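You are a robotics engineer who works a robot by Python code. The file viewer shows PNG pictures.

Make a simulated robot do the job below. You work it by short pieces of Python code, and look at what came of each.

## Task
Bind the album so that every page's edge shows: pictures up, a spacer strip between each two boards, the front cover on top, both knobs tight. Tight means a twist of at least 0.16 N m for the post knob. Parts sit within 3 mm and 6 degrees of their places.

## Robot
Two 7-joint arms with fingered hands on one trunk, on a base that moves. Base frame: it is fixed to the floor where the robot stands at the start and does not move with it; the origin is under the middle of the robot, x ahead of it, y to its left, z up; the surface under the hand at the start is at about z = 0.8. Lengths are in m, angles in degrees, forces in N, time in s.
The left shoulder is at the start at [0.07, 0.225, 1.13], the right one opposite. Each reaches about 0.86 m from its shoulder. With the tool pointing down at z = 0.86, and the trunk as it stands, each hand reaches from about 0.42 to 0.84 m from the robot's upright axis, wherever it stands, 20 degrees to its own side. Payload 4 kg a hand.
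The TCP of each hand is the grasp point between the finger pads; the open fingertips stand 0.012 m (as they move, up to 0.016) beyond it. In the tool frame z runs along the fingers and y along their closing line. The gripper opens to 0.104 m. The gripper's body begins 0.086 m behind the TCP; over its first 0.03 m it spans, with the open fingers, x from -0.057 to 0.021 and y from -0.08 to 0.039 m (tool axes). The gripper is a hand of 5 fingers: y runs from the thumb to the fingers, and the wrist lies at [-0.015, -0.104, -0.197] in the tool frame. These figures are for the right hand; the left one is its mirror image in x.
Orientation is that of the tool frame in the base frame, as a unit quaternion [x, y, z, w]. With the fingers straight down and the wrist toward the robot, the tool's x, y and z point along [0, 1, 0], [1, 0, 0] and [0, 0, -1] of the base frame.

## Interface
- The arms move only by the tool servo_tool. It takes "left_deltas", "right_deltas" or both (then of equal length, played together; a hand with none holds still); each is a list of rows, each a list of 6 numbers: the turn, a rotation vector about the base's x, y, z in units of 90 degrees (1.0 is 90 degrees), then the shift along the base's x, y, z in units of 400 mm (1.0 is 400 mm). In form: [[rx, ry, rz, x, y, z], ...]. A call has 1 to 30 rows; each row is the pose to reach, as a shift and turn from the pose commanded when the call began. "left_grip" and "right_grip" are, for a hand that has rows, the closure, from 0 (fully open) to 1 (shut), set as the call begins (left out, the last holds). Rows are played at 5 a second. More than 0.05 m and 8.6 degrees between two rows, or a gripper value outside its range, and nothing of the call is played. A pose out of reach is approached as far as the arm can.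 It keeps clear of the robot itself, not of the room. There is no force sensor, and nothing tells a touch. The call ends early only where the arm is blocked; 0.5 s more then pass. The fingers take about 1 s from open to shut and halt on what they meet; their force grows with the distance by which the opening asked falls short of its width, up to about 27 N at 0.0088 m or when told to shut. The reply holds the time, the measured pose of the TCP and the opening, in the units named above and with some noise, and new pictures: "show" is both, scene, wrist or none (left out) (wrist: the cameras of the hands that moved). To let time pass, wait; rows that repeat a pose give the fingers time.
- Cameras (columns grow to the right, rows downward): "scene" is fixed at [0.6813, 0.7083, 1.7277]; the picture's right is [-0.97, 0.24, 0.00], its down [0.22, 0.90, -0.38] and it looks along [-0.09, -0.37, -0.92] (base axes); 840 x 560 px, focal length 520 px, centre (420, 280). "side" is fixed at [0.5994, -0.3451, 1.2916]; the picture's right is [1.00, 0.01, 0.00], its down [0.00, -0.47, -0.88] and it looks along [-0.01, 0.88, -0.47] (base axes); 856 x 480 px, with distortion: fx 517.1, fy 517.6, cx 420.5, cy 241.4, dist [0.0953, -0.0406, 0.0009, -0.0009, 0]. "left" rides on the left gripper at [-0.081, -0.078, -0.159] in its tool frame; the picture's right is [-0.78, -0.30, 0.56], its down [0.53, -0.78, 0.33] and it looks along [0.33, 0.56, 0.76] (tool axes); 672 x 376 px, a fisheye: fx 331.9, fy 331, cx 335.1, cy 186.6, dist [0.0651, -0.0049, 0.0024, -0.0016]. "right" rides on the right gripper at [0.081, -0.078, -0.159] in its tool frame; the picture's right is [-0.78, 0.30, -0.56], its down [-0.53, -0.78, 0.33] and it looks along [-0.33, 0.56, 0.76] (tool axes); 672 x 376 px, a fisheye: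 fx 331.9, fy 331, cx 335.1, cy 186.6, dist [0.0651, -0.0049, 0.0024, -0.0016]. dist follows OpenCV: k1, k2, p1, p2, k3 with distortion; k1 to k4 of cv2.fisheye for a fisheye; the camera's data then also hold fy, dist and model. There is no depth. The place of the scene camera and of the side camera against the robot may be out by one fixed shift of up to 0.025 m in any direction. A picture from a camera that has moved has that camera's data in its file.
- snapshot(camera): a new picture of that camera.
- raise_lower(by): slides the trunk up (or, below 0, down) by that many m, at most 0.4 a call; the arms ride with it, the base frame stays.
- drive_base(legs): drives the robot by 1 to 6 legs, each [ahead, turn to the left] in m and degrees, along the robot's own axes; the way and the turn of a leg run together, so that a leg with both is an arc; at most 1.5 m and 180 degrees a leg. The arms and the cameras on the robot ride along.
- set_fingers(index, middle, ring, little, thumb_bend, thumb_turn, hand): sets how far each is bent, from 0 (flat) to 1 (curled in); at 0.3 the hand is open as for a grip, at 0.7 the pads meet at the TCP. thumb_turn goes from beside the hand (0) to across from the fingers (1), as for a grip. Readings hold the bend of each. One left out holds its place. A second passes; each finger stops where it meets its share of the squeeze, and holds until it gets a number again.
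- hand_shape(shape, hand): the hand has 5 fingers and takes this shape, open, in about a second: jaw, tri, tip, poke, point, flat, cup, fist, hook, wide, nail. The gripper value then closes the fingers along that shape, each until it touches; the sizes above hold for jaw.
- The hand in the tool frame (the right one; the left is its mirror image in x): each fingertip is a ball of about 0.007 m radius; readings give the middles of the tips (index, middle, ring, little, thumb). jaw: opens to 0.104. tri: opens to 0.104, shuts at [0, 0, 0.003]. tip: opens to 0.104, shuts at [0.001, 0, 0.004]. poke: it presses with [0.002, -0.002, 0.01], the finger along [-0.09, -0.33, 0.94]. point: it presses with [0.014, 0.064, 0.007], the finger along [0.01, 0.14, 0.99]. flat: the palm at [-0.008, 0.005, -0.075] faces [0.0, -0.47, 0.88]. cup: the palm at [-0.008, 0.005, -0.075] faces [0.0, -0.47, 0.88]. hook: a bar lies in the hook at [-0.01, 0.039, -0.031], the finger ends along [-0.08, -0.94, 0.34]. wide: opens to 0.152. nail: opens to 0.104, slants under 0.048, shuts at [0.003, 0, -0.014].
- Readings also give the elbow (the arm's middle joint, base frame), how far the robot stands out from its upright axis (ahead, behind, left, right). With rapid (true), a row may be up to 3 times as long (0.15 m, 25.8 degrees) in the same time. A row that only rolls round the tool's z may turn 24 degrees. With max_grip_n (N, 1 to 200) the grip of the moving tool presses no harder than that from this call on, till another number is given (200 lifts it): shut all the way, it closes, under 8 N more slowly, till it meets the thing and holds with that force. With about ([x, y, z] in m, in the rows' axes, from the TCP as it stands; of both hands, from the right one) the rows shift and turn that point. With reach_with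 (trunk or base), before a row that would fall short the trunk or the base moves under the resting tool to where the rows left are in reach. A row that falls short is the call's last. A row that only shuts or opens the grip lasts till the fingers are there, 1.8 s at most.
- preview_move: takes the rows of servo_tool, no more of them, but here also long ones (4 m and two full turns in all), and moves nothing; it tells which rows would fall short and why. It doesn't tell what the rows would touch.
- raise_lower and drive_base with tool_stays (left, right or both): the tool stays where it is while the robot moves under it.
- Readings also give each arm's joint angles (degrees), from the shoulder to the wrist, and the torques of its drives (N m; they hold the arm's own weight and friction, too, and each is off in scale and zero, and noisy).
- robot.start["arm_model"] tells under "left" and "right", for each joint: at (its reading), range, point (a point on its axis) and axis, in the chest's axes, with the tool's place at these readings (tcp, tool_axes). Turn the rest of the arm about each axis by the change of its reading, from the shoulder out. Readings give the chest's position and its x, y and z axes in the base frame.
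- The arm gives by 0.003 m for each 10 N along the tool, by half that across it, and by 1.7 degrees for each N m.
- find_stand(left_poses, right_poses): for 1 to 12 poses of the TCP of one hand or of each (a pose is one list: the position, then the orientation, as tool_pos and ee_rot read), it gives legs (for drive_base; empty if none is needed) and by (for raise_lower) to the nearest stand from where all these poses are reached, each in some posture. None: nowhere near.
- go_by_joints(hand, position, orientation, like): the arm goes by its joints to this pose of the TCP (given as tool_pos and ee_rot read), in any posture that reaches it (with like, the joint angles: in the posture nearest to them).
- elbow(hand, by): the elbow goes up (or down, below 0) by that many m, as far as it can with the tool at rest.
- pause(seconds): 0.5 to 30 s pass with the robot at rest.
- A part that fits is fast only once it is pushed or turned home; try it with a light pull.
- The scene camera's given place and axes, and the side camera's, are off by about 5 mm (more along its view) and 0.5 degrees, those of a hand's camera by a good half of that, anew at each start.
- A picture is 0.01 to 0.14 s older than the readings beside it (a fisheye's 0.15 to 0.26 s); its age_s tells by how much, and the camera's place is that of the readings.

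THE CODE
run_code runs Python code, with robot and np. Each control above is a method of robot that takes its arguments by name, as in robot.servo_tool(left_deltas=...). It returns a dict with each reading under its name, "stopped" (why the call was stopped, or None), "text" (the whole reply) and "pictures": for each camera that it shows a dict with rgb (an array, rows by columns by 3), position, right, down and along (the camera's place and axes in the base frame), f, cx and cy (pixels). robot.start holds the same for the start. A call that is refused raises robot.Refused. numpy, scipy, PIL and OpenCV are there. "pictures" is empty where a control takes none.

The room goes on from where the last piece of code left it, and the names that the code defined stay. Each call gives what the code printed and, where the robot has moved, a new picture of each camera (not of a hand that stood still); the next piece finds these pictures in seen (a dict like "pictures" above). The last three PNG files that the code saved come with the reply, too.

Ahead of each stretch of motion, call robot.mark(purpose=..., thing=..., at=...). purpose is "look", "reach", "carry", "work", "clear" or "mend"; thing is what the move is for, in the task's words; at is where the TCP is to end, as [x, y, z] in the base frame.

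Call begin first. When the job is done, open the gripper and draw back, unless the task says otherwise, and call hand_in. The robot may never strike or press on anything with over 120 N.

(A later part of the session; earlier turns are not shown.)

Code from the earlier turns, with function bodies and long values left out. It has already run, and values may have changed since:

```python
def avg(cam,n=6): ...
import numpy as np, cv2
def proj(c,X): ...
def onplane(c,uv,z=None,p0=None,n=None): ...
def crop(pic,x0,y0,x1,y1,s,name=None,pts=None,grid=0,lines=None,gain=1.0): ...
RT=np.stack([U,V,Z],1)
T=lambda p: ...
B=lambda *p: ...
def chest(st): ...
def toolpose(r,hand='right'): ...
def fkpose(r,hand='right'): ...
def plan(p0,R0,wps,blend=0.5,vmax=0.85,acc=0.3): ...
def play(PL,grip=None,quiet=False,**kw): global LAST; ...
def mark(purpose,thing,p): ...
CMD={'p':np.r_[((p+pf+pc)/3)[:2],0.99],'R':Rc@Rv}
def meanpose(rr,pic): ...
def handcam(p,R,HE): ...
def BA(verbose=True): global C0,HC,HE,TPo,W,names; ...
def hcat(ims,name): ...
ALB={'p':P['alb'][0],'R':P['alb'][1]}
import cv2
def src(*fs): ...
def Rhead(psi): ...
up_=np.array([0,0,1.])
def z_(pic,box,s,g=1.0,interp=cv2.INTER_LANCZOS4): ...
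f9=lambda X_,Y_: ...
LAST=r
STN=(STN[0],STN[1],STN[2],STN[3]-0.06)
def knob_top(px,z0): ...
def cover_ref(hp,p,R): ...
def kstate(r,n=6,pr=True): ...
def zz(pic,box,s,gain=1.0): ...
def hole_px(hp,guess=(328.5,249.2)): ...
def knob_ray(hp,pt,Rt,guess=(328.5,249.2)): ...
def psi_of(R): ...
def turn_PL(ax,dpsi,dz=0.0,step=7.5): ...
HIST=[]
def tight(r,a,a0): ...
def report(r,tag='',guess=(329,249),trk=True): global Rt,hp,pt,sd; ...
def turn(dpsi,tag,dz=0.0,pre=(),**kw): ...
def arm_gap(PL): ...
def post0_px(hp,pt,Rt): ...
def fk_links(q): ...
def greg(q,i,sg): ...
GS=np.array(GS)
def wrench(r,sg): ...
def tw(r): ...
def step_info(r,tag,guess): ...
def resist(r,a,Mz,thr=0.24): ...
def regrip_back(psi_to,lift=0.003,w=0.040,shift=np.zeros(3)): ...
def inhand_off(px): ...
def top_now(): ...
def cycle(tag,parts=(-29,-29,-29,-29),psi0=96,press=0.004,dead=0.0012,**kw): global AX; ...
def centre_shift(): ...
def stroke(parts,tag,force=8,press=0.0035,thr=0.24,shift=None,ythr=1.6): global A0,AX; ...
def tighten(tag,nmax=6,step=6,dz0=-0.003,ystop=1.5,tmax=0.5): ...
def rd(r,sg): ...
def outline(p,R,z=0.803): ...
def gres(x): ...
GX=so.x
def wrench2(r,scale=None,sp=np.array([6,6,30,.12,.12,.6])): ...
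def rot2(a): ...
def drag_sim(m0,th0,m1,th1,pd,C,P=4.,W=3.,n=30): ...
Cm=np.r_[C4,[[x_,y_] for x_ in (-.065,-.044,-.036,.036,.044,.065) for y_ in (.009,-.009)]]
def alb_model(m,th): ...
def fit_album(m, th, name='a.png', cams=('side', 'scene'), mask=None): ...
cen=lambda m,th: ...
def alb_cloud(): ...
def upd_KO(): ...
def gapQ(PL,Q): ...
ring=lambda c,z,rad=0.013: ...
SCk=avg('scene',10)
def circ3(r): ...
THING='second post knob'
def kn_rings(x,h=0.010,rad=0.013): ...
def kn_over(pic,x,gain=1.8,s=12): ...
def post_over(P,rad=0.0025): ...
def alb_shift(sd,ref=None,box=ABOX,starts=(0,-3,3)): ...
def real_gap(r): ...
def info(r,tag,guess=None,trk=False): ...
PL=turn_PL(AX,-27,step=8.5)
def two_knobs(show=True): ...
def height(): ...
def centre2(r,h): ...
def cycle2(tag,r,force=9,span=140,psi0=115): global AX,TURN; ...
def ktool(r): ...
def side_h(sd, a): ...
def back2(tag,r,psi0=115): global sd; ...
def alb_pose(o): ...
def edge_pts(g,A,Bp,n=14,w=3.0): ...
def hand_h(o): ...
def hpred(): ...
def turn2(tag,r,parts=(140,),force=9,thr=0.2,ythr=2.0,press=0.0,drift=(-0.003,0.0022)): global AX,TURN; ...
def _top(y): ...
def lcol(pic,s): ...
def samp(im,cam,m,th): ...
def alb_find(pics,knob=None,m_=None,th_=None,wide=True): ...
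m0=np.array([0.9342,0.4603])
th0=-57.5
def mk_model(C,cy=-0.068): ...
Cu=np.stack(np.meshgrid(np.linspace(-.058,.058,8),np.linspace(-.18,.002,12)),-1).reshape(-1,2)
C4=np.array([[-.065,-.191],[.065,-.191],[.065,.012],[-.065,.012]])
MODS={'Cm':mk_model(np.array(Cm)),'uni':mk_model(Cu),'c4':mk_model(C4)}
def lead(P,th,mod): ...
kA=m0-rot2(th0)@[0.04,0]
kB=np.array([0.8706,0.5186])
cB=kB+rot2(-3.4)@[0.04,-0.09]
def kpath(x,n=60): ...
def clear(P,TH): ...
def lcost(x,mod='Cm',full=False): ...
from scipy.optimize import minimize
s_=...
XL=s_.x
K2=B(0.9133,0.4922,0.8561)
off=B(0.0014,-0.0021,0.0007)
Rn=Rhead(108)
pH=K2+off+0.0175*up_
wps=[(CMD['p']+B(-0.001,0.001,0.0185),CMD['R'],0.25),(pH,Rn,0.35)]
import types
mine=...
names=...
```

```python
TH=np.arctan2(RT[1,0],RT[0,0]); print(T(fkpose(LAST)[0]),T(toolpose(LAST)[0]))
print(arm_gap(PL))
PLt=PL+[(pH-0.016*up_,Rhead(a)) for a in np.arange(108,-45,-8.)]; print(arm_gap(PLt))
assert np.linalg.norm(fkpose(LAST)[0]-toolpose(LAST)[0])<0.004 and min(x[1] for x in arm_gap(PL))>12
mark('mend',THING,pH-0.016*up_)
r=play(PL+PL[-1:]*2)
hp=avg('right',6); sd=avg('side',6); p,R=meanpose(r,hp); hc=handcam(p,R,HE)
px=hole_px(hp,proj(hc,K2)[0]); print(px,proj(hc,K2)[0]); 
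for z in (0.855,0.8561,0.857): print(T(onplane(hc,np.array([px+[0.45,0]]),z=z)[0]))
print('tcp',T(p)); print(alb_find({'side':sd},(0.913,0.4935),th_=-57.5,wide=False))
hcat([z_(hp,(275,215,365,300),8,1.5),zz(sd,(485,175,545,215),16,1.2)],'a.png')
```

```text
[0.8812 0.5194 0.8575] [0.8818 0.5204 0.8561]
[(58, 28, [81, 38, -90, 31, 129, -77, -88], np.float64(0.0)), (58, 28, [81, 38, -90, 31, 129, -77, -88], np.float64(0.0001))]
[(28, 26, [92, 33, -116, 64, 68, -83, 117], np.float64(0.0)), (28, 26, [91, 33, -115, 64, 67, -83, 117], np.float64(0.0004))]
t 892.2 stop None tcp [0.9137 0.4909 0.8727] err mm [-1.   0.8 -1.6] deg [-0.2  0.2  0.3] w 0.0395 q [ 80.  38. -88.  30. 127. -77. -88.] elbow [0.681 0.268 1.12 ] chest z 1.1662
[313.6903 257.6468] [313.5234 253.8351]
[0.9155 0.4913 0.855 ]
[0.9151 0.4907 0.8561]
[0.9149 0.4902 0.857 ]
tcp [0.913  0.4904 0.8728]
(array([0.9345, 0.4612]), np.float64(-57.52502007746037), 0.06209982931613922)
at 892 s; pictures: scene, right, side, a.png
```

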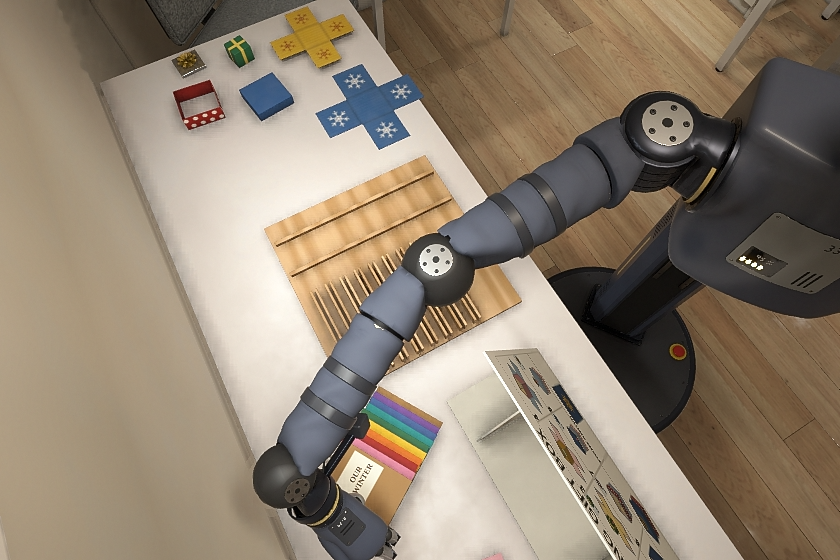

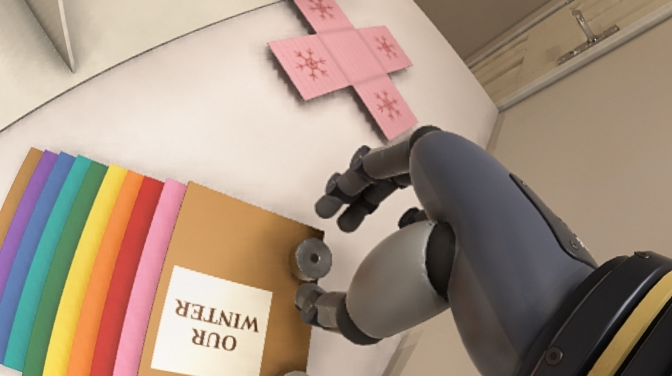

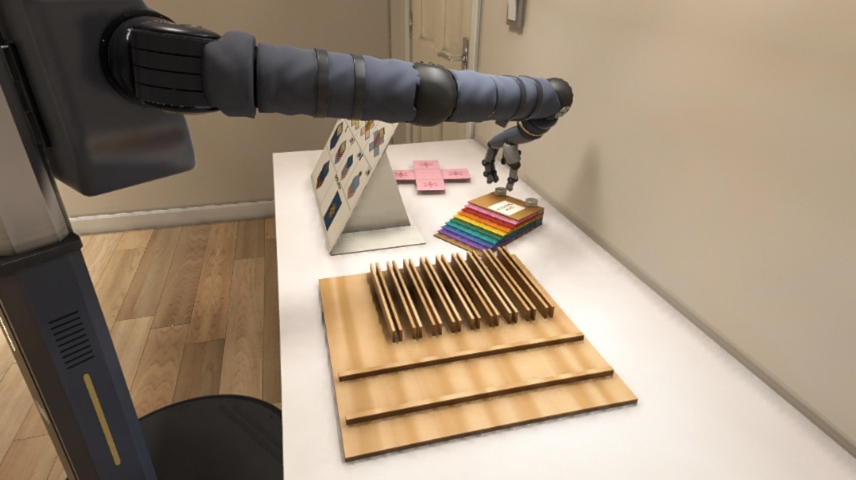

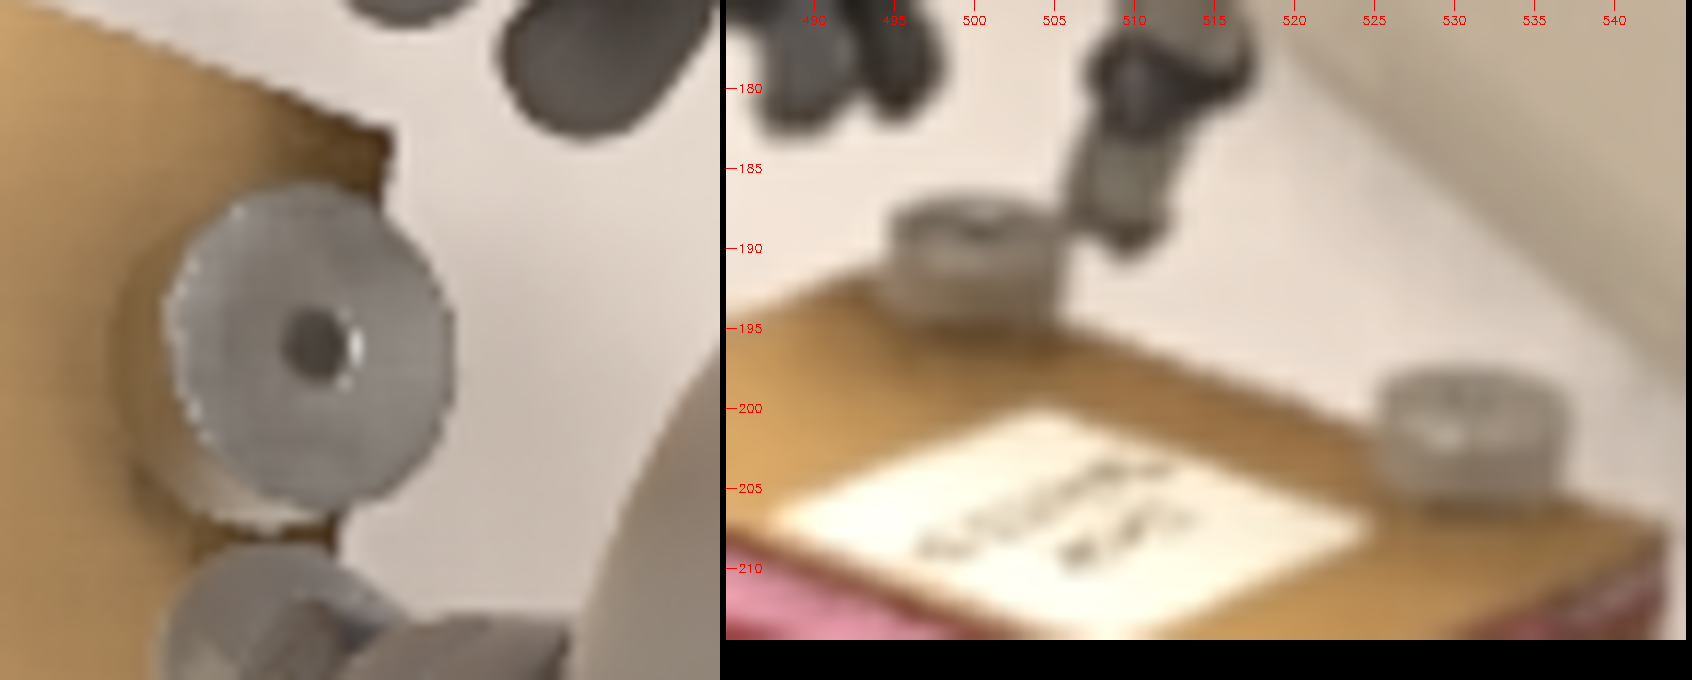

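```python
sh=B(0.0019,0.0007,-0.0163); p_=CMD['p'].copy()
PL=[(p_+sh*np.array([a,a,b]),CMD['R']) for a,b in ((0.7,0.25),(1,0.6),(1,0.88),(1,1),(1,1),(1,1))]
mark('reach',THING,p_+sh); r=play(PL)
ZT=0.8561; TL=[]
def state(r,tag,zt=None,which=-1,guess=None):
    global hp,sd,m0,th0
    zt=ZT if zt is None else zt
    hp=avg('right',4); sd=avg('side',5); p,R=meanpose(r,hp); px=hole_px(hp,guess if guess is not None else (TL[-1]['px'] if TL else (327,251)))
    m0,th0,e=alb_find({'side':sd},m0-rot2(th0)@[0.04,0],th_=th0,wide=True); F,Mz,_,_=wrench2(r); t=np.array(r['right_fingertips'])[[0,1,4]]
    k=knob_top(px+[0.45,0],p[2]-zt); low=min((p+R@x)[2] for x in t)-0.007
    TL.append(dict(tag=tag,psi=psi_of(R),px=px,th=th0,m=m0,F=F,Mz=Mz,tips=t,k=k,r=r,hp=hp,sd=sd))
    print('%s psi %.1f | album %s %.1f (%.3f) | F %s twist %.2f | z %.4f tips low %.4f w %.4f | bore %s knob %s | tips %s'%(tag,psi_of(R),np.round(m0,4),th0,e,np.round(F,1),Mz,p[2],low,r['right_grip_width'],np.round(px,1),np.round(k*1000,1),np.round(t*1000).astype(int).tolist()))
    return TL[-1]
s=state(r,'k2 open')
hcat([z_(hp,(275,215,365,300),8,1.5),zz(sd,(485,175,545,215),16,1.2)],'a.png')
```

```text
t 893.5 stop None tcp [0.9159 0.4926 0.8558] err mm [-0.7  1.8 -2.2] deg [-0.1  0.1  0.4] w 0.0395 q [ 78.  35. -87.  24. 127. -78. -91.] elbow [0.68  0.287 1.108] chest z 1.1662
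k2 open psi 108.3 | album [0.9345 0.4613] -57.5 (0.062) | F [-0.  -0.1  0. ] twist 0.06 | z 0.8559 tips low 0.8448 w 0.0395 | bore [323.5 251.6] knob [ 1.3 -1.4 -0.2] | tips [[10, 27, 4], [-9, 27, 4], [-1, -28, 3]]
at 894 s; pictures: scene, right, side, a.png
```

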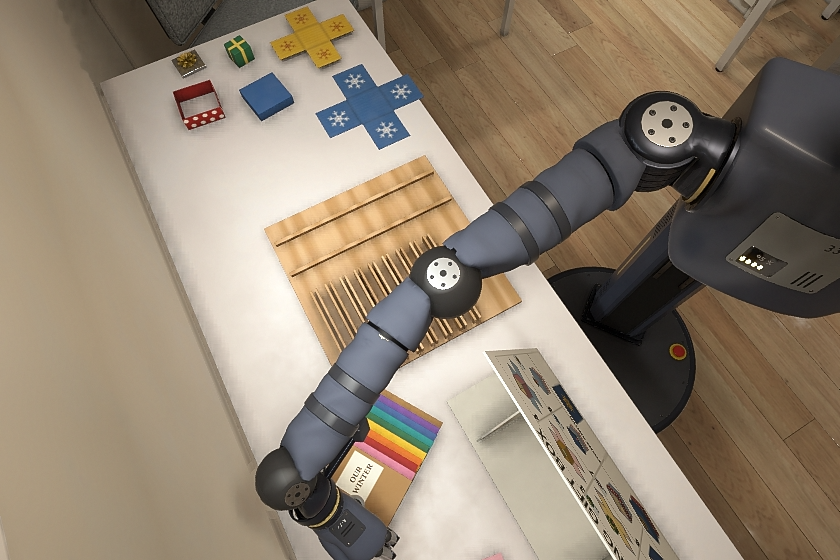

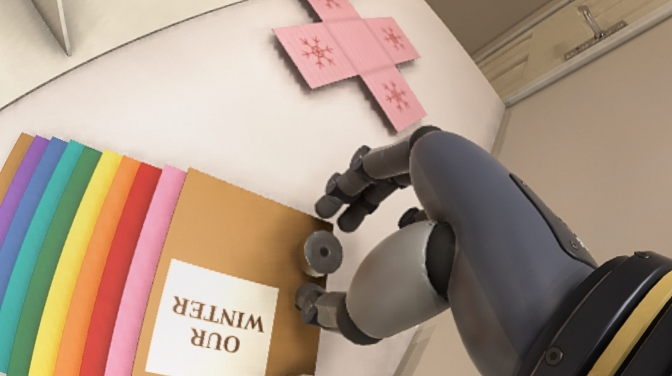

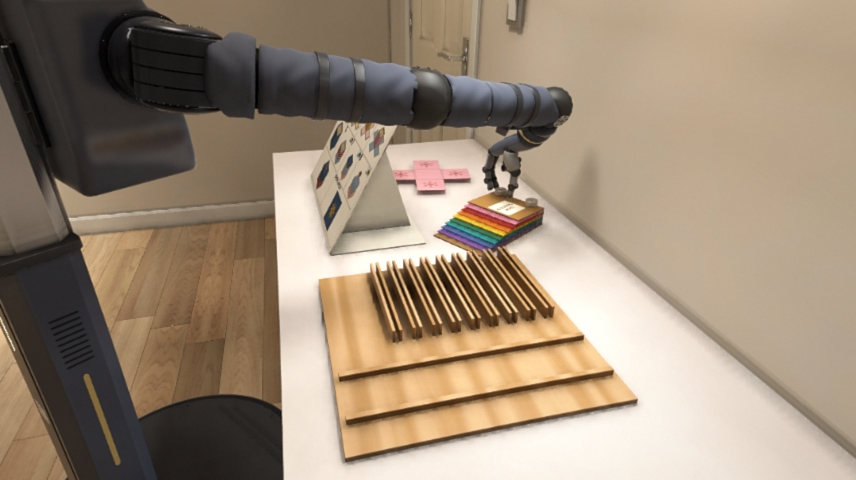

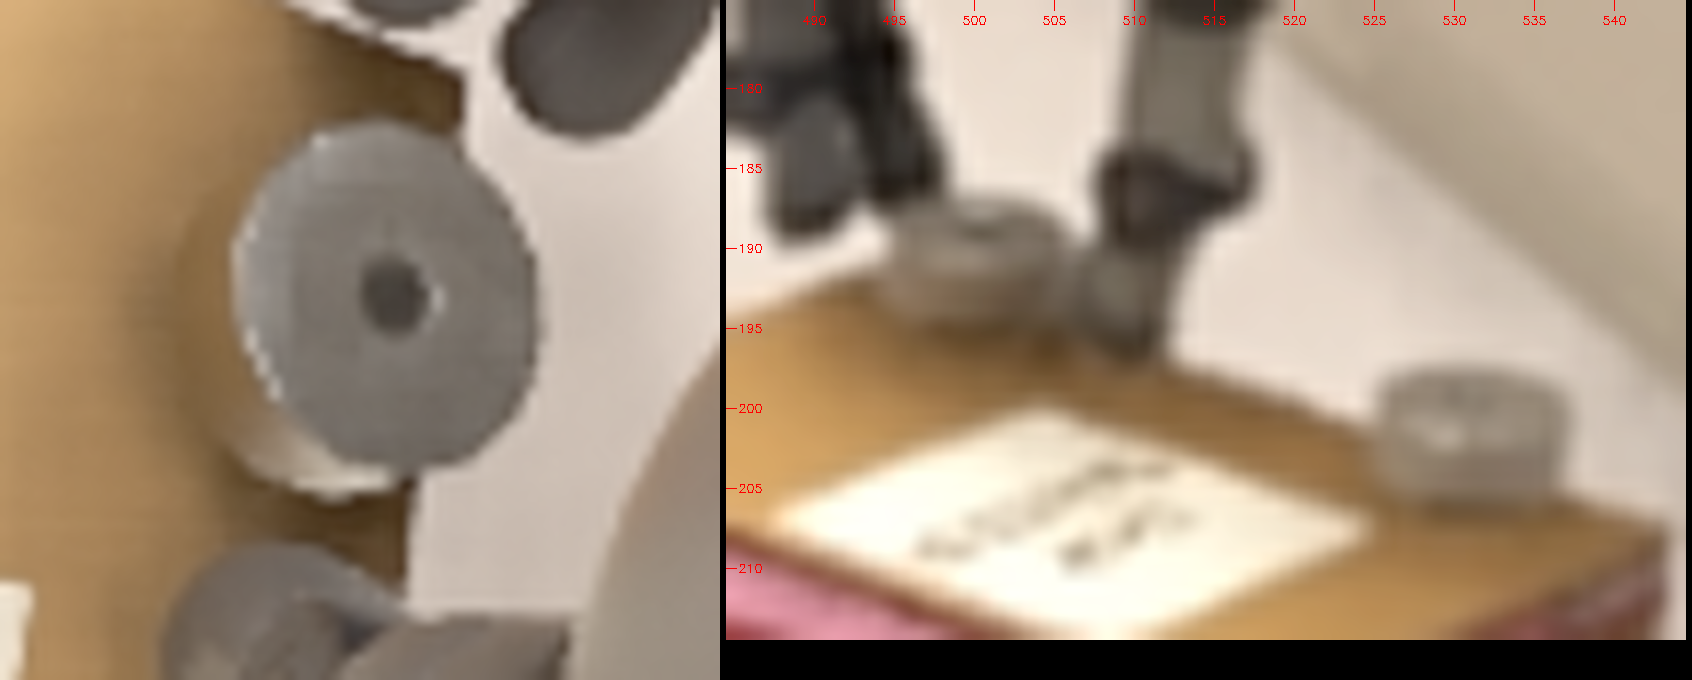

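```python
k=TL[-1]['k']; e=CMD['R']@np.array([k[0],k[1],0]); e[2]=0; AX=CMD['p']+e
p_=CMD['p']+CMD['R']@np.array([0.0003,-0.0007,0])+0.001*up_
mark('work',THING,p_-0.008*up_)
PL=[(p_,CMD['R'])]*5+[(p_-z*up_,CMD['R']) for z in (0.003,0.006,0.008,0.008)]
r=play(PL,quiet=True,grip=1.0,max_grip_n=200); s=state(r,'k2 press')
ims=[z_(hp,(275,215,365,300),5,1.5),zz(sd,(485,178,520,206),15,1.2)]
def tstep(tag,d=15,dz=0.0):
    PL=turn_PL(AX,-d,dz=dz,step=7.6); r=play(PL+PL[-1:],quiet=True); return r,state(r,tag)
if s['F'][2]>-99:
    r,s=tstep('k2 tight')
ims+=[z_(hp,(275,215,365,300),5,1.5),zz(sd,(485,178,520,206),15,1.2)]
hcat(ims,'a.png')
```

```text
k2 press psi 108.2 | album [0.9347 0.4609] -57.6 (0.062) | F [ 1.4  2.5 -8.7] twist 0.06 | z 0.8551 tips low 0.8443 w 0.0152 | bore [325.9 252.2] knob [ 0.1 -1.3 -1. ] | tips [[10, 13, 4], [-10, 13, 4], [-1, -17, 3]]
k2 tight psi 93.3 | album [0.9363 0.4628] -59.4 (0.064) | F [ 0.8 -0.9 -7.3] twist 0.19 | z 0.8546 tips low 0.8438 w 0.0150 | bore [330.5 252.6] knob [-2.4 -0.3 -1.5] | tips [[10, 13, 4], [-12, 14, 3], [-5, -16, 3]]
at 897 s; pictures: scene, right, side, a.png
```

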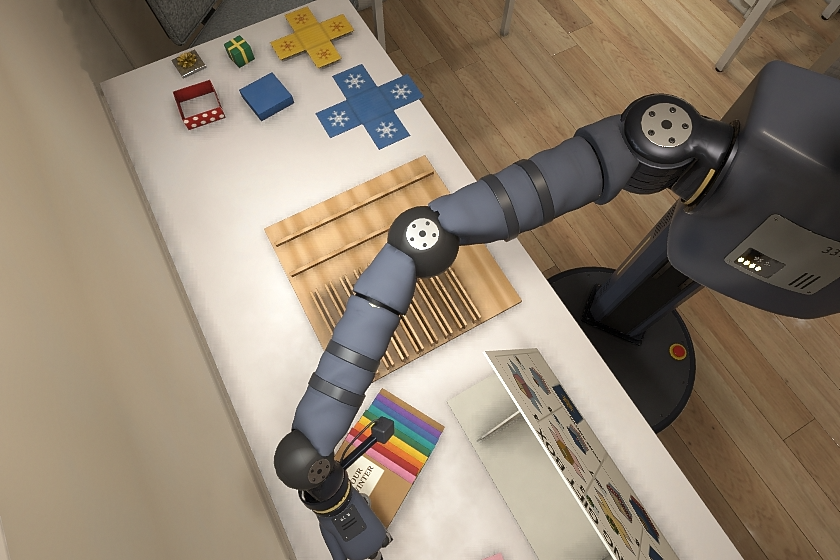

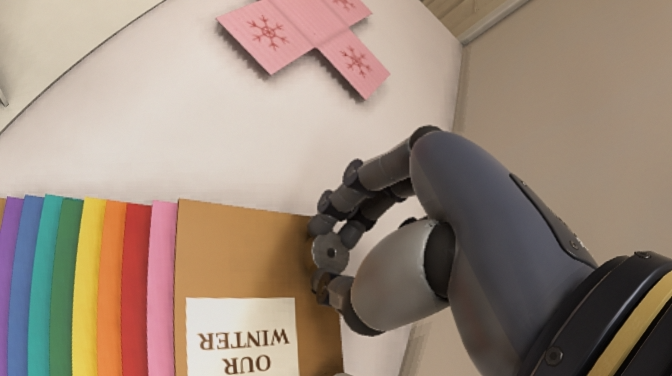

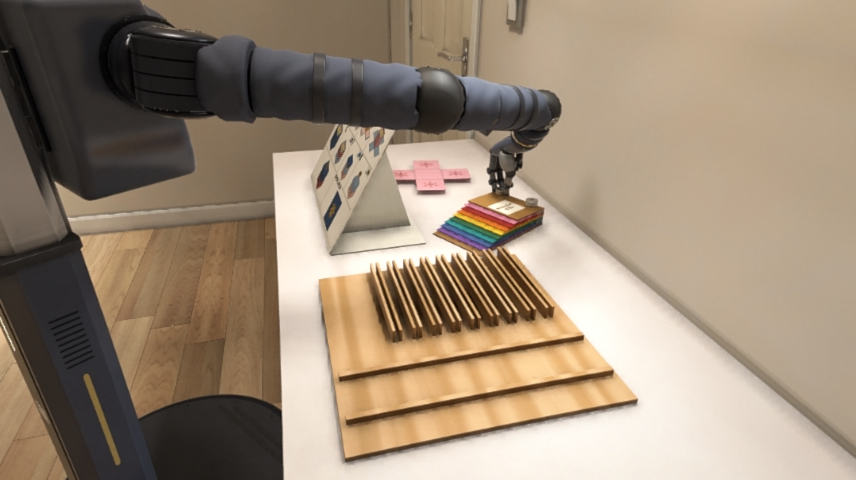

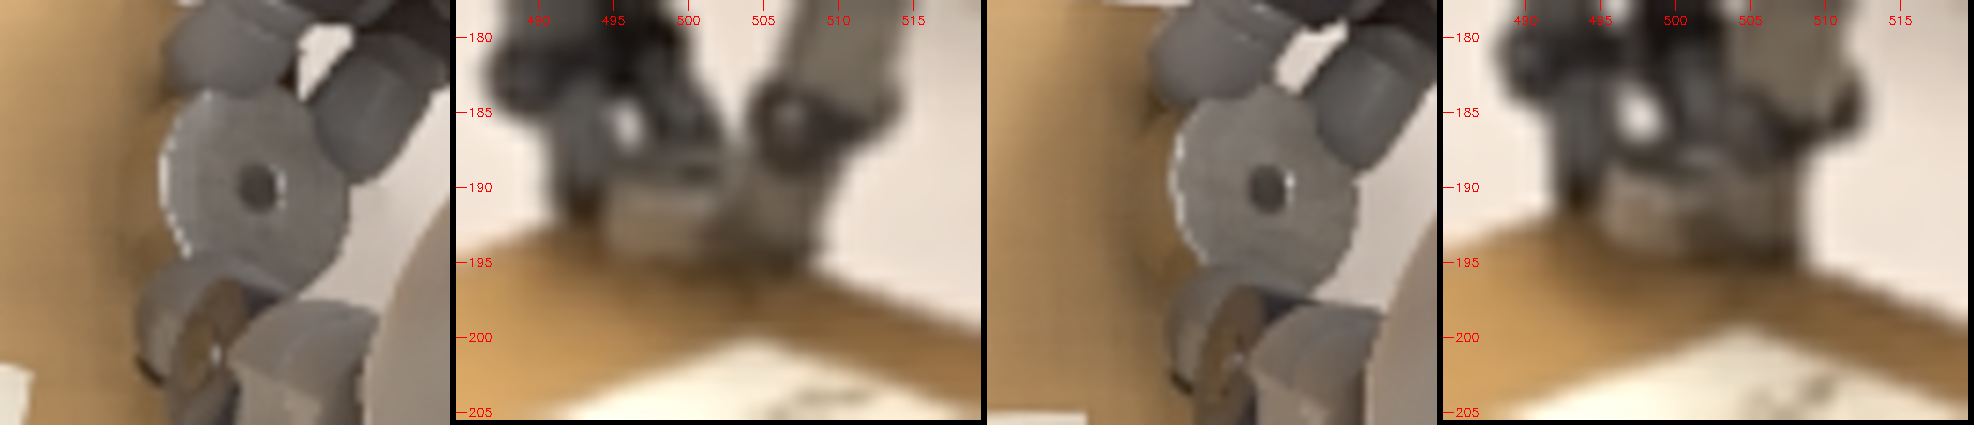

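```python
def tstep(tag,d=12,dz=0.0,dx=0.0015,**kw):
    global AX
    k=TL[-1]['k']; e=CMD['R']@np.array([k[0],k[1],0]); e[2]=0; AX=CMD['p']+e
    T_=turn_PL(AX,-d,dz=dz,step=7.6); PL=[(a+b@np.array([dx,0,0])*(i+1)/len(T_),b) for i,(a,b) in enumerate(T_)]
    r=play(PL+PL[-1:],quiet=True); return r,state(r,tag,**kw)
r,s=tstep('k2 tight',dz=-0.002)
ims=[z_(hp,(275,215,365,300),5,1.5),zz(sd,(485,178,520,206),15,1.2)]
if s['th']>-63 and s['Mz']<0.35:
    r,s=tstep('k2 tight')
    ims+=[z_(hp,(275,215,365,300),5,1.5),zz(sd,(485,178,520,206),15,1.2)]
hcat(ims,'a.png')
```

```text
k2 tight psi 81.4 | album [0.9364 0.4626] -59.4 (0.064) | F [-1.8  0.2 -9.7] twist 0.26 | z 0.8537 tips low 0.8433 w 0.0149 | bore [330.7 251.9] knob [-2.  -0.2 -2.4] | tips [[10, 12, 4], [-12, 14, 3], [-6, -16, 1]]
k2 tight psi 69.4 | album [0.9211 0.4597] -72.2 (0.066) | F [-0.1  1.3 -9.4] twist 0.23 | z 0.8539 tips low 0.8426 w 0.0156 | bore [325.2 250.2] knob [ 1.6 -1.  -2.2] | tips [[8, 16, 4], [-10, 11, 4], [0, -17, 2]]
at 898 s; pictures: scene, right, side, a.png
```

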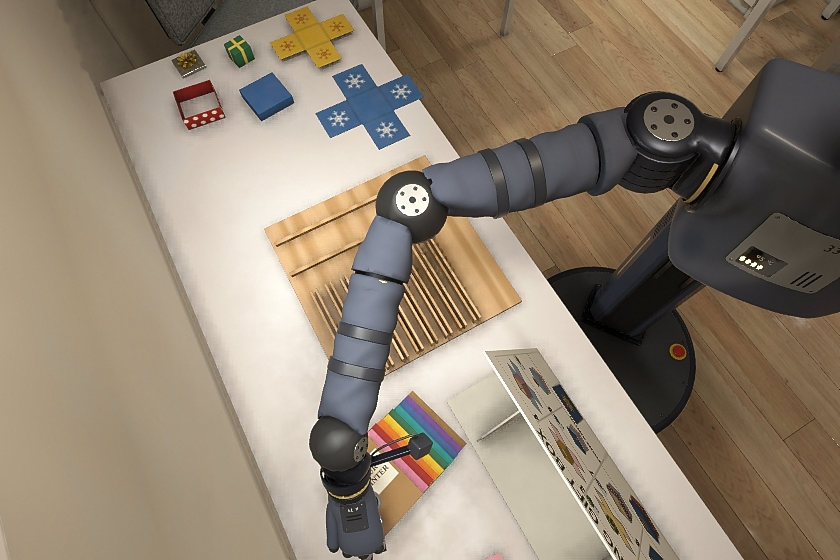

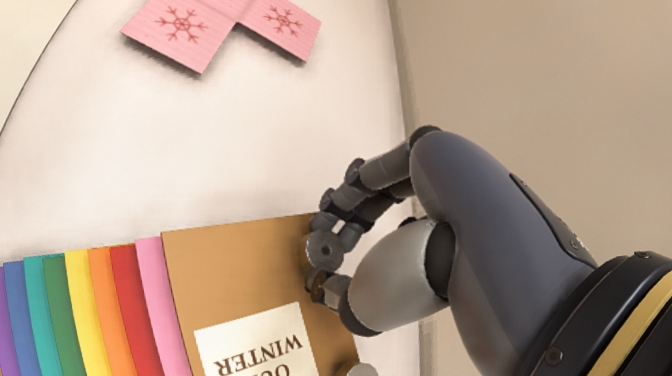

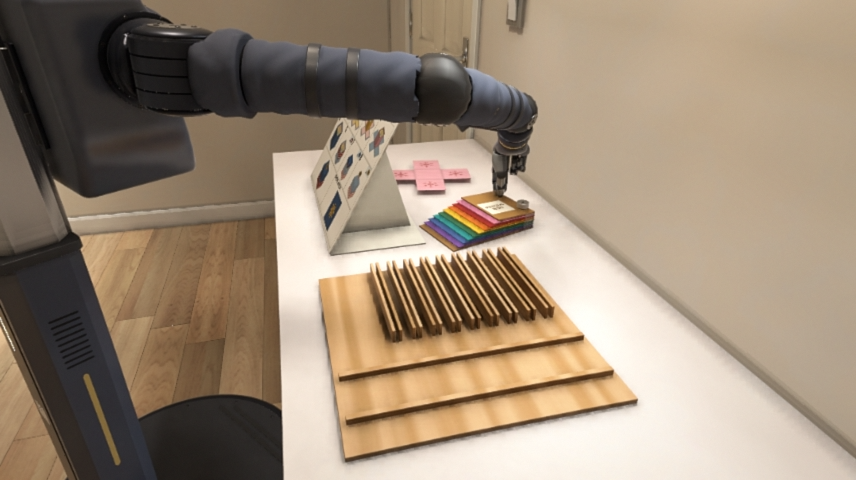

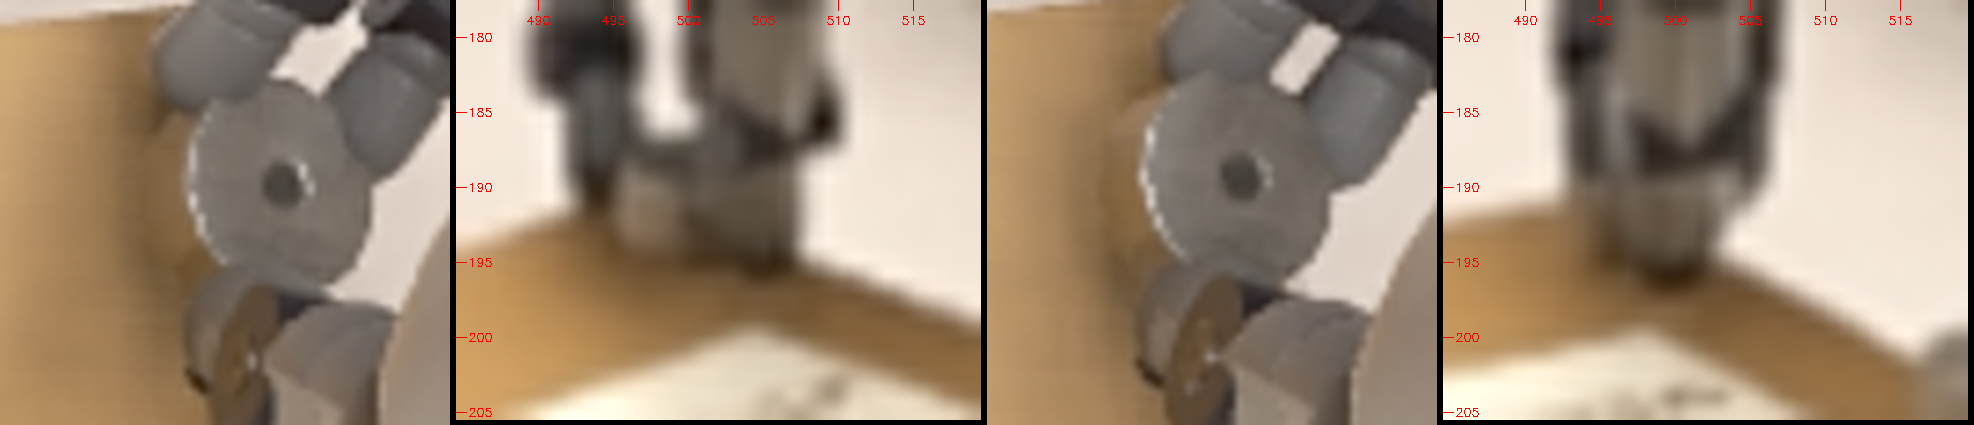

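```python
q=np.array(r['right_joint angles']); x,pts,axs,Rs=fk_links(q); cp,cR=chest(STN); p,R=toolpose(r)
for j in (4,5,6): print('J%d axis in tool'%(j+1),np.round(R.T@cR@axs[j],3),'point',np.round(R.T@cR@(pts[j]-x),4))
print('GS',GS,'scale',GX[21:28])
for h in HIST:
    if h[0].startswith('k1') and any(w in h[0] for w in ('s19','s20','tight','press','back','unwind','k1 open')): print(h[0],round(h[1]),h[2][0],h[3])
for s in TL: print(s['tag'],round(s['psi']),s['r']['right_joint torques'],np.round(s['r']['right_joint angles']),s['r']['right_bend'],np.round(s['tips']*1000,1).tolist())
sc=avg('scene',8); hcat([crop(sc,330,370,520,560,5,grid=10)],'a.png')
```

```text
J5 axis in tool [-0.363  0.877  0.315] point [ 0.0612 -0.289  -0.2637]
J6 axis in tool [-0.816 -0.463  0.348] point [-0.0153 -0.1042 -0.1973]
J7 axis in tool [0.  0.6 0.8] point [-0.0153 -0.0712 -0.1534]
GS [0.3253 0.5114 0.1785 0.2159 0.0551 0.049  0.0289] scale [0.7366 1.0789 1.2398 0.9437 0.9892 0.7655 1.0134]
k1 open 96 0.04 [15.58, 1.29, 4.37, 0.01, 0.66, 0.12, 0.0]
k1 open2 96 0.01 [15.66, 1.93, 4.33, 0.47, 0.67, 0.23, -0.02]
k1 open3 96 -0.24 [15.56, 1.23, 4.5, -0.34, 0.66, 0.12, -0.02]
k1 open4 96 -0.53 [15.06, 0.78, 4.64, -0.11, 0.7, 0.2, 0.0]
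k1 s19 71 -6.03 [14.17, 1.82, 6.44, -0.75, 0.17, 0.56, -0.02]
k1 s19 48 -6.06 [13.55, -1.04, 7.24, -1.73, 0.04, 0.43, 0.0]
k1 s19 26 -6.09 [13.18, -2.06, 6.54, -1.99, 0.01, 0.15, -0.01]
k1 s19 3 -6.18 [13.7, -0.75, 6.63, -2.1, -0.39, 0.08, 0.03]
k1 s19 -20 -6.56 [14.27, -1.3, 6.05, -2.89, -0.37, -0.06, 0.04]
k1 s19 open 94 -6.43 [15.67, 0.97, 3.97, 0.27, 0.65, 0.23, 0.0]
k1 s20 71 -6.98 [13.09, 1.92, 5.58, -1.09, 0.03, 0.48, -0.02]
k1 s20 49 -7.17 [12.97, 0.01, 5.84, -1.81, -0.08, 0.34, 0.04]
k1 s20 26 -7.25 [12.99, -1.04, 6.12, -2.61, -0.16, 0.12, 0.04]
k1 s20 3 -7.68 [12.91, -1.59, 6.02, -2.52, -0.07, -0.05, 0.0]
k1 s20 -20 -24.48 [12.89, -0.67, 5.03, -2.74, -0.12, -0.23, -0.01]
k1 back 10 -28.8 [15.16, -1.24, 7.62, -2.61, -0.58, 0.09, -0.07]
k1 open 25 -28.65 [14.16, -0.83, 7.58, -2.3, -0.37, 0.32, -0.01]
k1 press 25 -28.47 [8.51, -2.38, 3.08, -0.92, 0.21, 0.09, -0.08]
k1 tight 19 -28.53 [6.73, -2.52, 1.59, -0.67, 0.39, -0.11, -0.07]
k1 tight 13 -28.71 [7.22, -2.8, 1.84, -0.47, 0.58, -0.02, -0.11]
k1 tight 7 -28.61 [7.13, -1.92, 1.45, -0.86, 0.46, -0.1, -0.03]
k1 tight 1 -28.64 [7.6, -1.66, 1.72, -0.37, 0.6, -0.1, -0.03]
k1 tight -5 -28.71 [7.5, -1.85, 2.54, -0.41, 0.85, -0.02, 0.07]
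k1 tight -10 -28.82 [6.1, -1.26, 1.15, 0.08, 1.18, -0.27, -0.06]
k1 tight -17 -28.88 [5.82, 0.09, 0.05, 0.64, 1.59, -0.61, -0.09]
k1 tight -22 -32.1 [5.86, -0.15, 0.52, -0.08, 1.67, -0.58, 0.0]
k1 unwind 1 -32.02 [7.32, -1.23, 1.1, -0.55, 0.24, 0.31, -0.15]
k2 open 108 [15.3, 2.09, 3.82, 0.04, 0.76, 0.06, 0.0] [ 78.  35. -87.  24. 127. -78. -91.] [0.55, 0.55, 0.95, 0.96, 0.54, 1.0] [[9.6, 26.8, 4.0], [-8.6, 27.4, 4.0], [-0.8, -28.0, 2.8]]
k2 press 108 [11.67, 0.06, 2.51, -0.08, 0.35, 0.51, -0.14] [ 78.  35. -87.  24. 127. -78. -91.] [0.65, 0.66, 1.0, 1.0, 0.62, 1.0] [[9.5, 13.1, 3.8], [-9.9, 12.8, 3.9], [-1.2, -16.6, 2.6]]
k2 tight 93 [10.41, 2.38, 3.78, -1.14, -0.16, 0.25, 0.0] [ 81.  45. -95.  46. 130. -60. -71.] [0.66, 0.65, 1.0, 1.0, 0.62, 1.0] [[9.5, 13.1, 3.8], [-12.3, 13.5, 3.2], [-5.0, -15.5, 2.9]]
k2 tight 81 [9.14, 0.61, 3.07, -0.15, 0.11, -0.19, 0.15] [ 82.  50. -98.  56. 124. -49. -55.] [0.67, 0.65, 1.0, 1.0, 0.62, 1.0] [[10.3, 12.1, 3.5], [-12.3, 13.5, 3.2], [-6.0, -15.7, 1.0]]
k2 tight 69 [9.59, 0.17, 4.04, -0.33, 0.16, 0.12, 0.08] [  86.   53. -105.   65.  117.  -39.  -35.] [0.64, 0.68, 1.0, 1.0, 0.62, 1.0] [[8.0, 15.5, 4.4], [-9.8, 11.3, 3.5], [-0.2, -16.7, 2.2]]
at 898 s; pictures: a.png
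```

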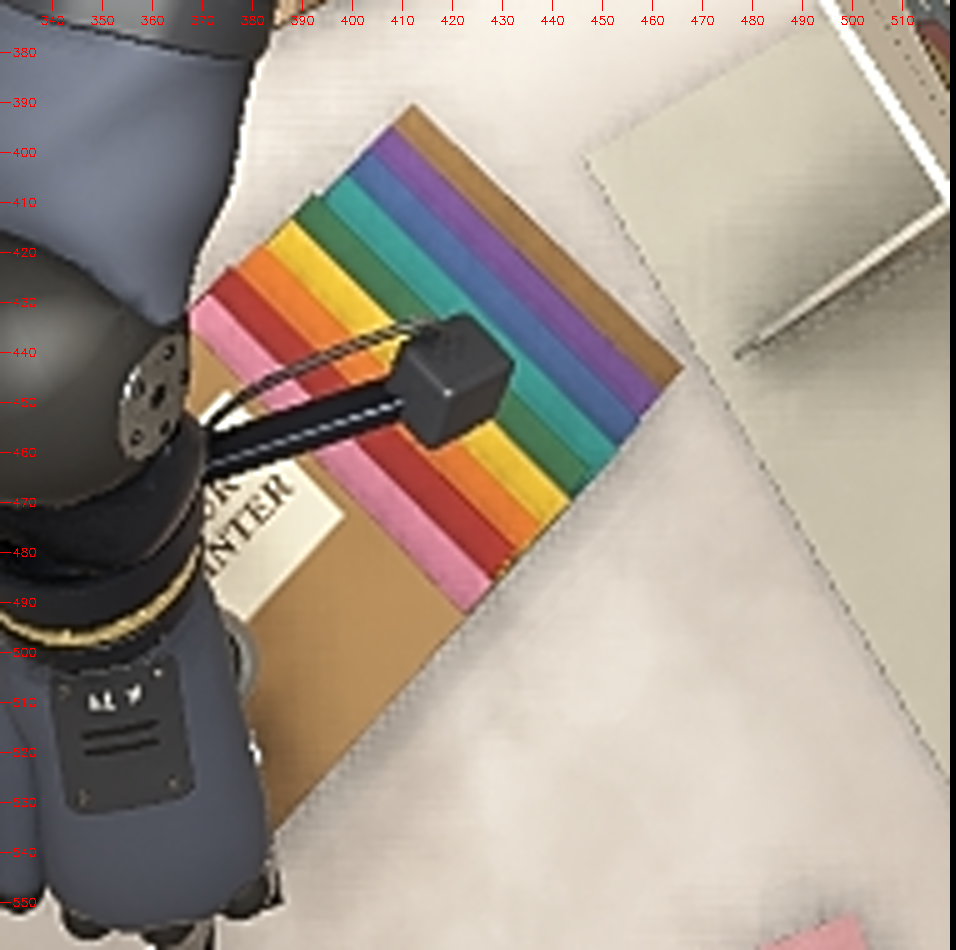

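```python
k=TL[-1]['k']; e=CMD['R']@np.array([k[0],k[1],0]); e[2]=0; AX=CMD['p']+e; print(T(CMD['p']),T(AX))
mark('mend','album',AX+0.01*up_)
p_=CMD['p'].copy(); r=play([(p_+0.0035*up_,CMD['R']),(p_+0.0068*up_,CMD['R'])],quiet=True)
psiS=20; tgt=AX.copy(); tgt[2]=0.8594; tgt+=-Rhead(psiS)@np.array([-0.0005,-0.0008,0])
pe=turn_PL(AX,psiS-psi_of(CMD['R']),step=8.5)[-1][0]; sh=tgt-pe; lift=sh[2]; sh[2]=0
r=regrip_back(psiS,lift=lift,shift=sh); s=state(r,'k2 open',guess=(326,252))
hcat([z_(hp,(275,215,365,300),8,1.5),zz(sd,(480,172,535,212),16,1.2)],'a.png')
```

```text
[0.9141 0.4915 0.849 ] [0.9123 0.4911 0.849 ]
t 902.2 stop None tcp [0.9109 0.4932 0.8581] err mm [-2.   1.4 -1.3] deg [ 0.1 -0.1 -0. ] w 0.041 q [  98.   50. -122.   82.   62.  -43.   67.] elbow [0.675 0.197 1.184] chest z 1.162
k2 open psi 19.9 | album [0.9035 0.4642] -92.0 (0.074) | F [ 0.7  0.4 -1.2] twist -0.07 | z 0.8581 tips low 0.8470 w 0.0410 | bore [325.7 248.5] knob [-0.5  2.1  2. ] | tips [[8, 27, 4], [-9, 27, 4], [-1, -28, 3]]
at 902 s; pictures: scene, right, side, a.png
```

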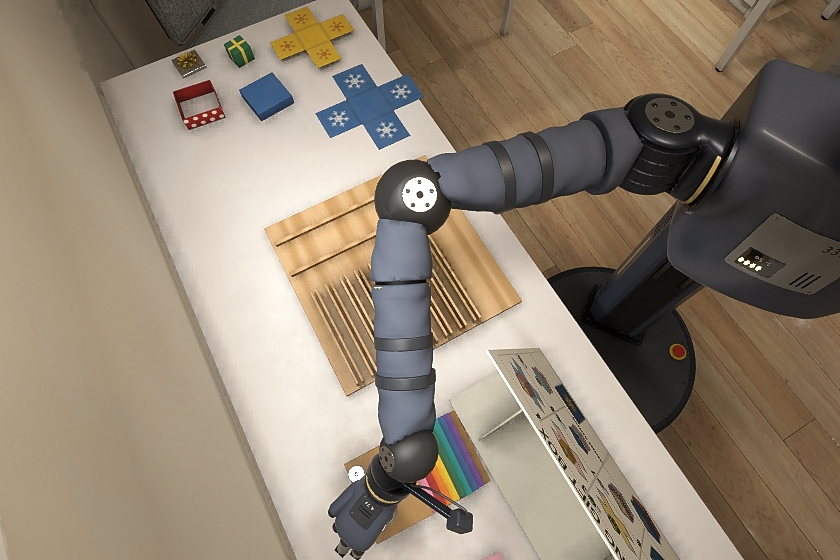

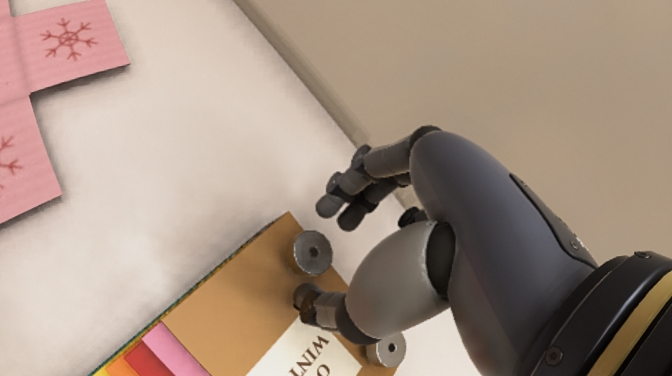

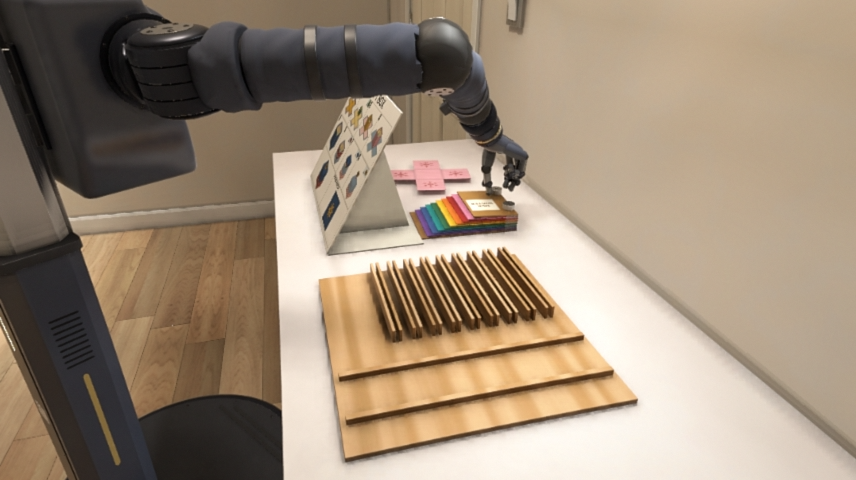

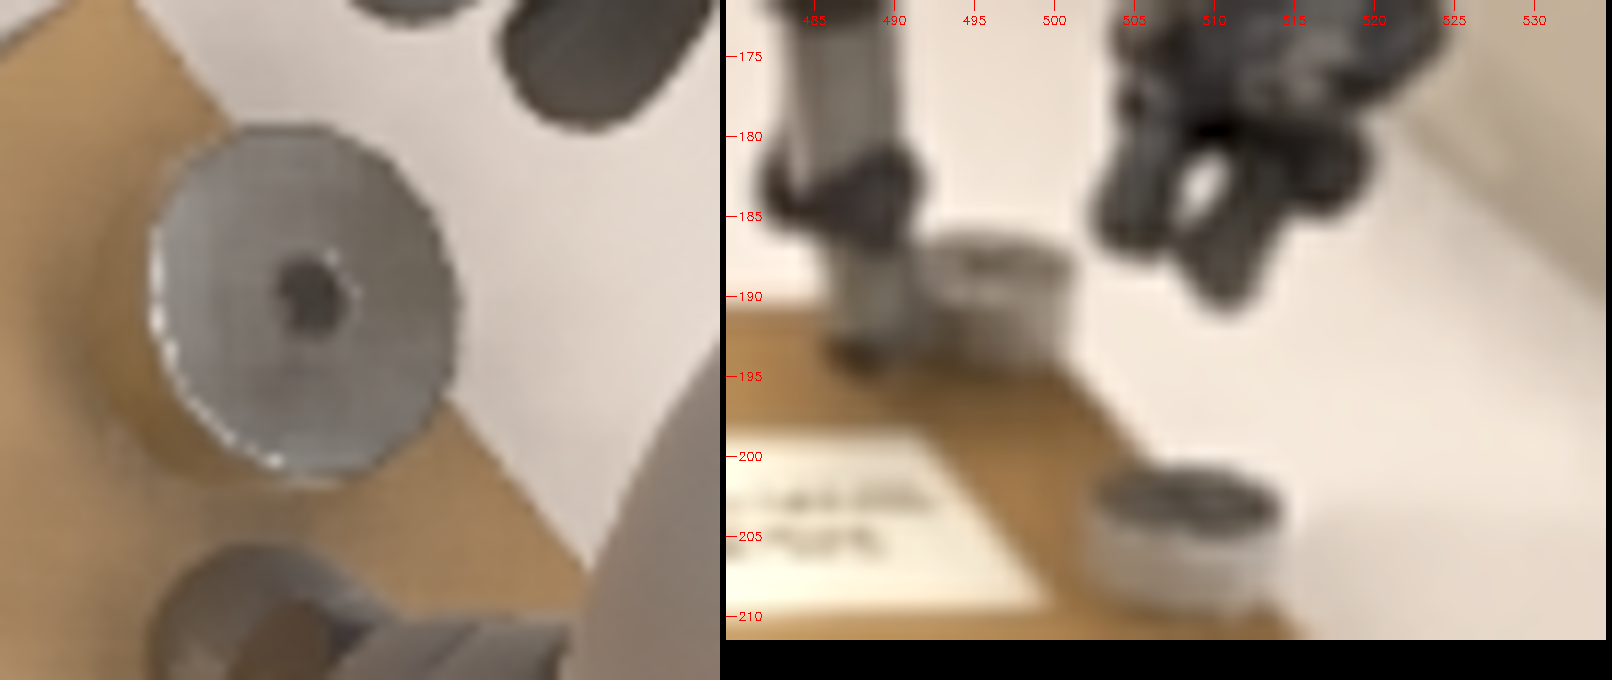

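```python
def find_bore(hp,c=(322,252),rad=22):
    g=cv2.GaussianBlur(hp['rgbf'].mean(2).astype(np.float32),(0,0),2.2)-cv2.GaussianBlur(hp['rgbf'].mean(2).astype(np.float32),(0,0),5)
    yy,xx=np.mgrid[-rad:rad+1,-rad:rad+1]; w=g[int(c[1])-rad:int(c[1])+rad+1,int(c[0])-rad:int(c[0])+rad+1].copy(); w[np.hypot(xx,yy)>rad]=9; i=np.unravel_index(w.argmin(),w.shape)
    return hole_px(hp,(int(c[0])-rad+i[1],int(c[1])-rad+i[0]))
px=hole_px(hp,(313.5,252)); print(px,find_bore(hp,rad=13)); p,R=meanpose(r,hp); k=knob_top(px+[0.45,0],p[2]-ZT); print('knob tool',k,'table',T(p+R@k)); TL[-1]['px']=px; TL[-1]['k']=k
sc=avg('scene',8); sd=avg('side',8); m0,th0,e=alb_find({'side':sd,'scene':sc},(0.905,0.504),th_=-92,wide=False); print(m0,th0,e,'post0',m0-rot2(th0)@[0.04,0])
hcat([crop(SCk,420,330,560,560,3.6,grid=10),crop(sc,420,330,560,560,3.6,grid=10),crop(sd,310,180,530,270,3.5,grid=20)],'a.png')
```

```text
[313.3014 251.9227] [325.0297 244.4176]
knob tool [ 0.0061 -0.0037  0.002 ] table [0.9056 0.4981 0.8561]
[0.9044 0.4611] -92.35658732605646 0.09290491044521332 post0 [0.9061 0.5011]
at 902 s; pictures: a.png
```

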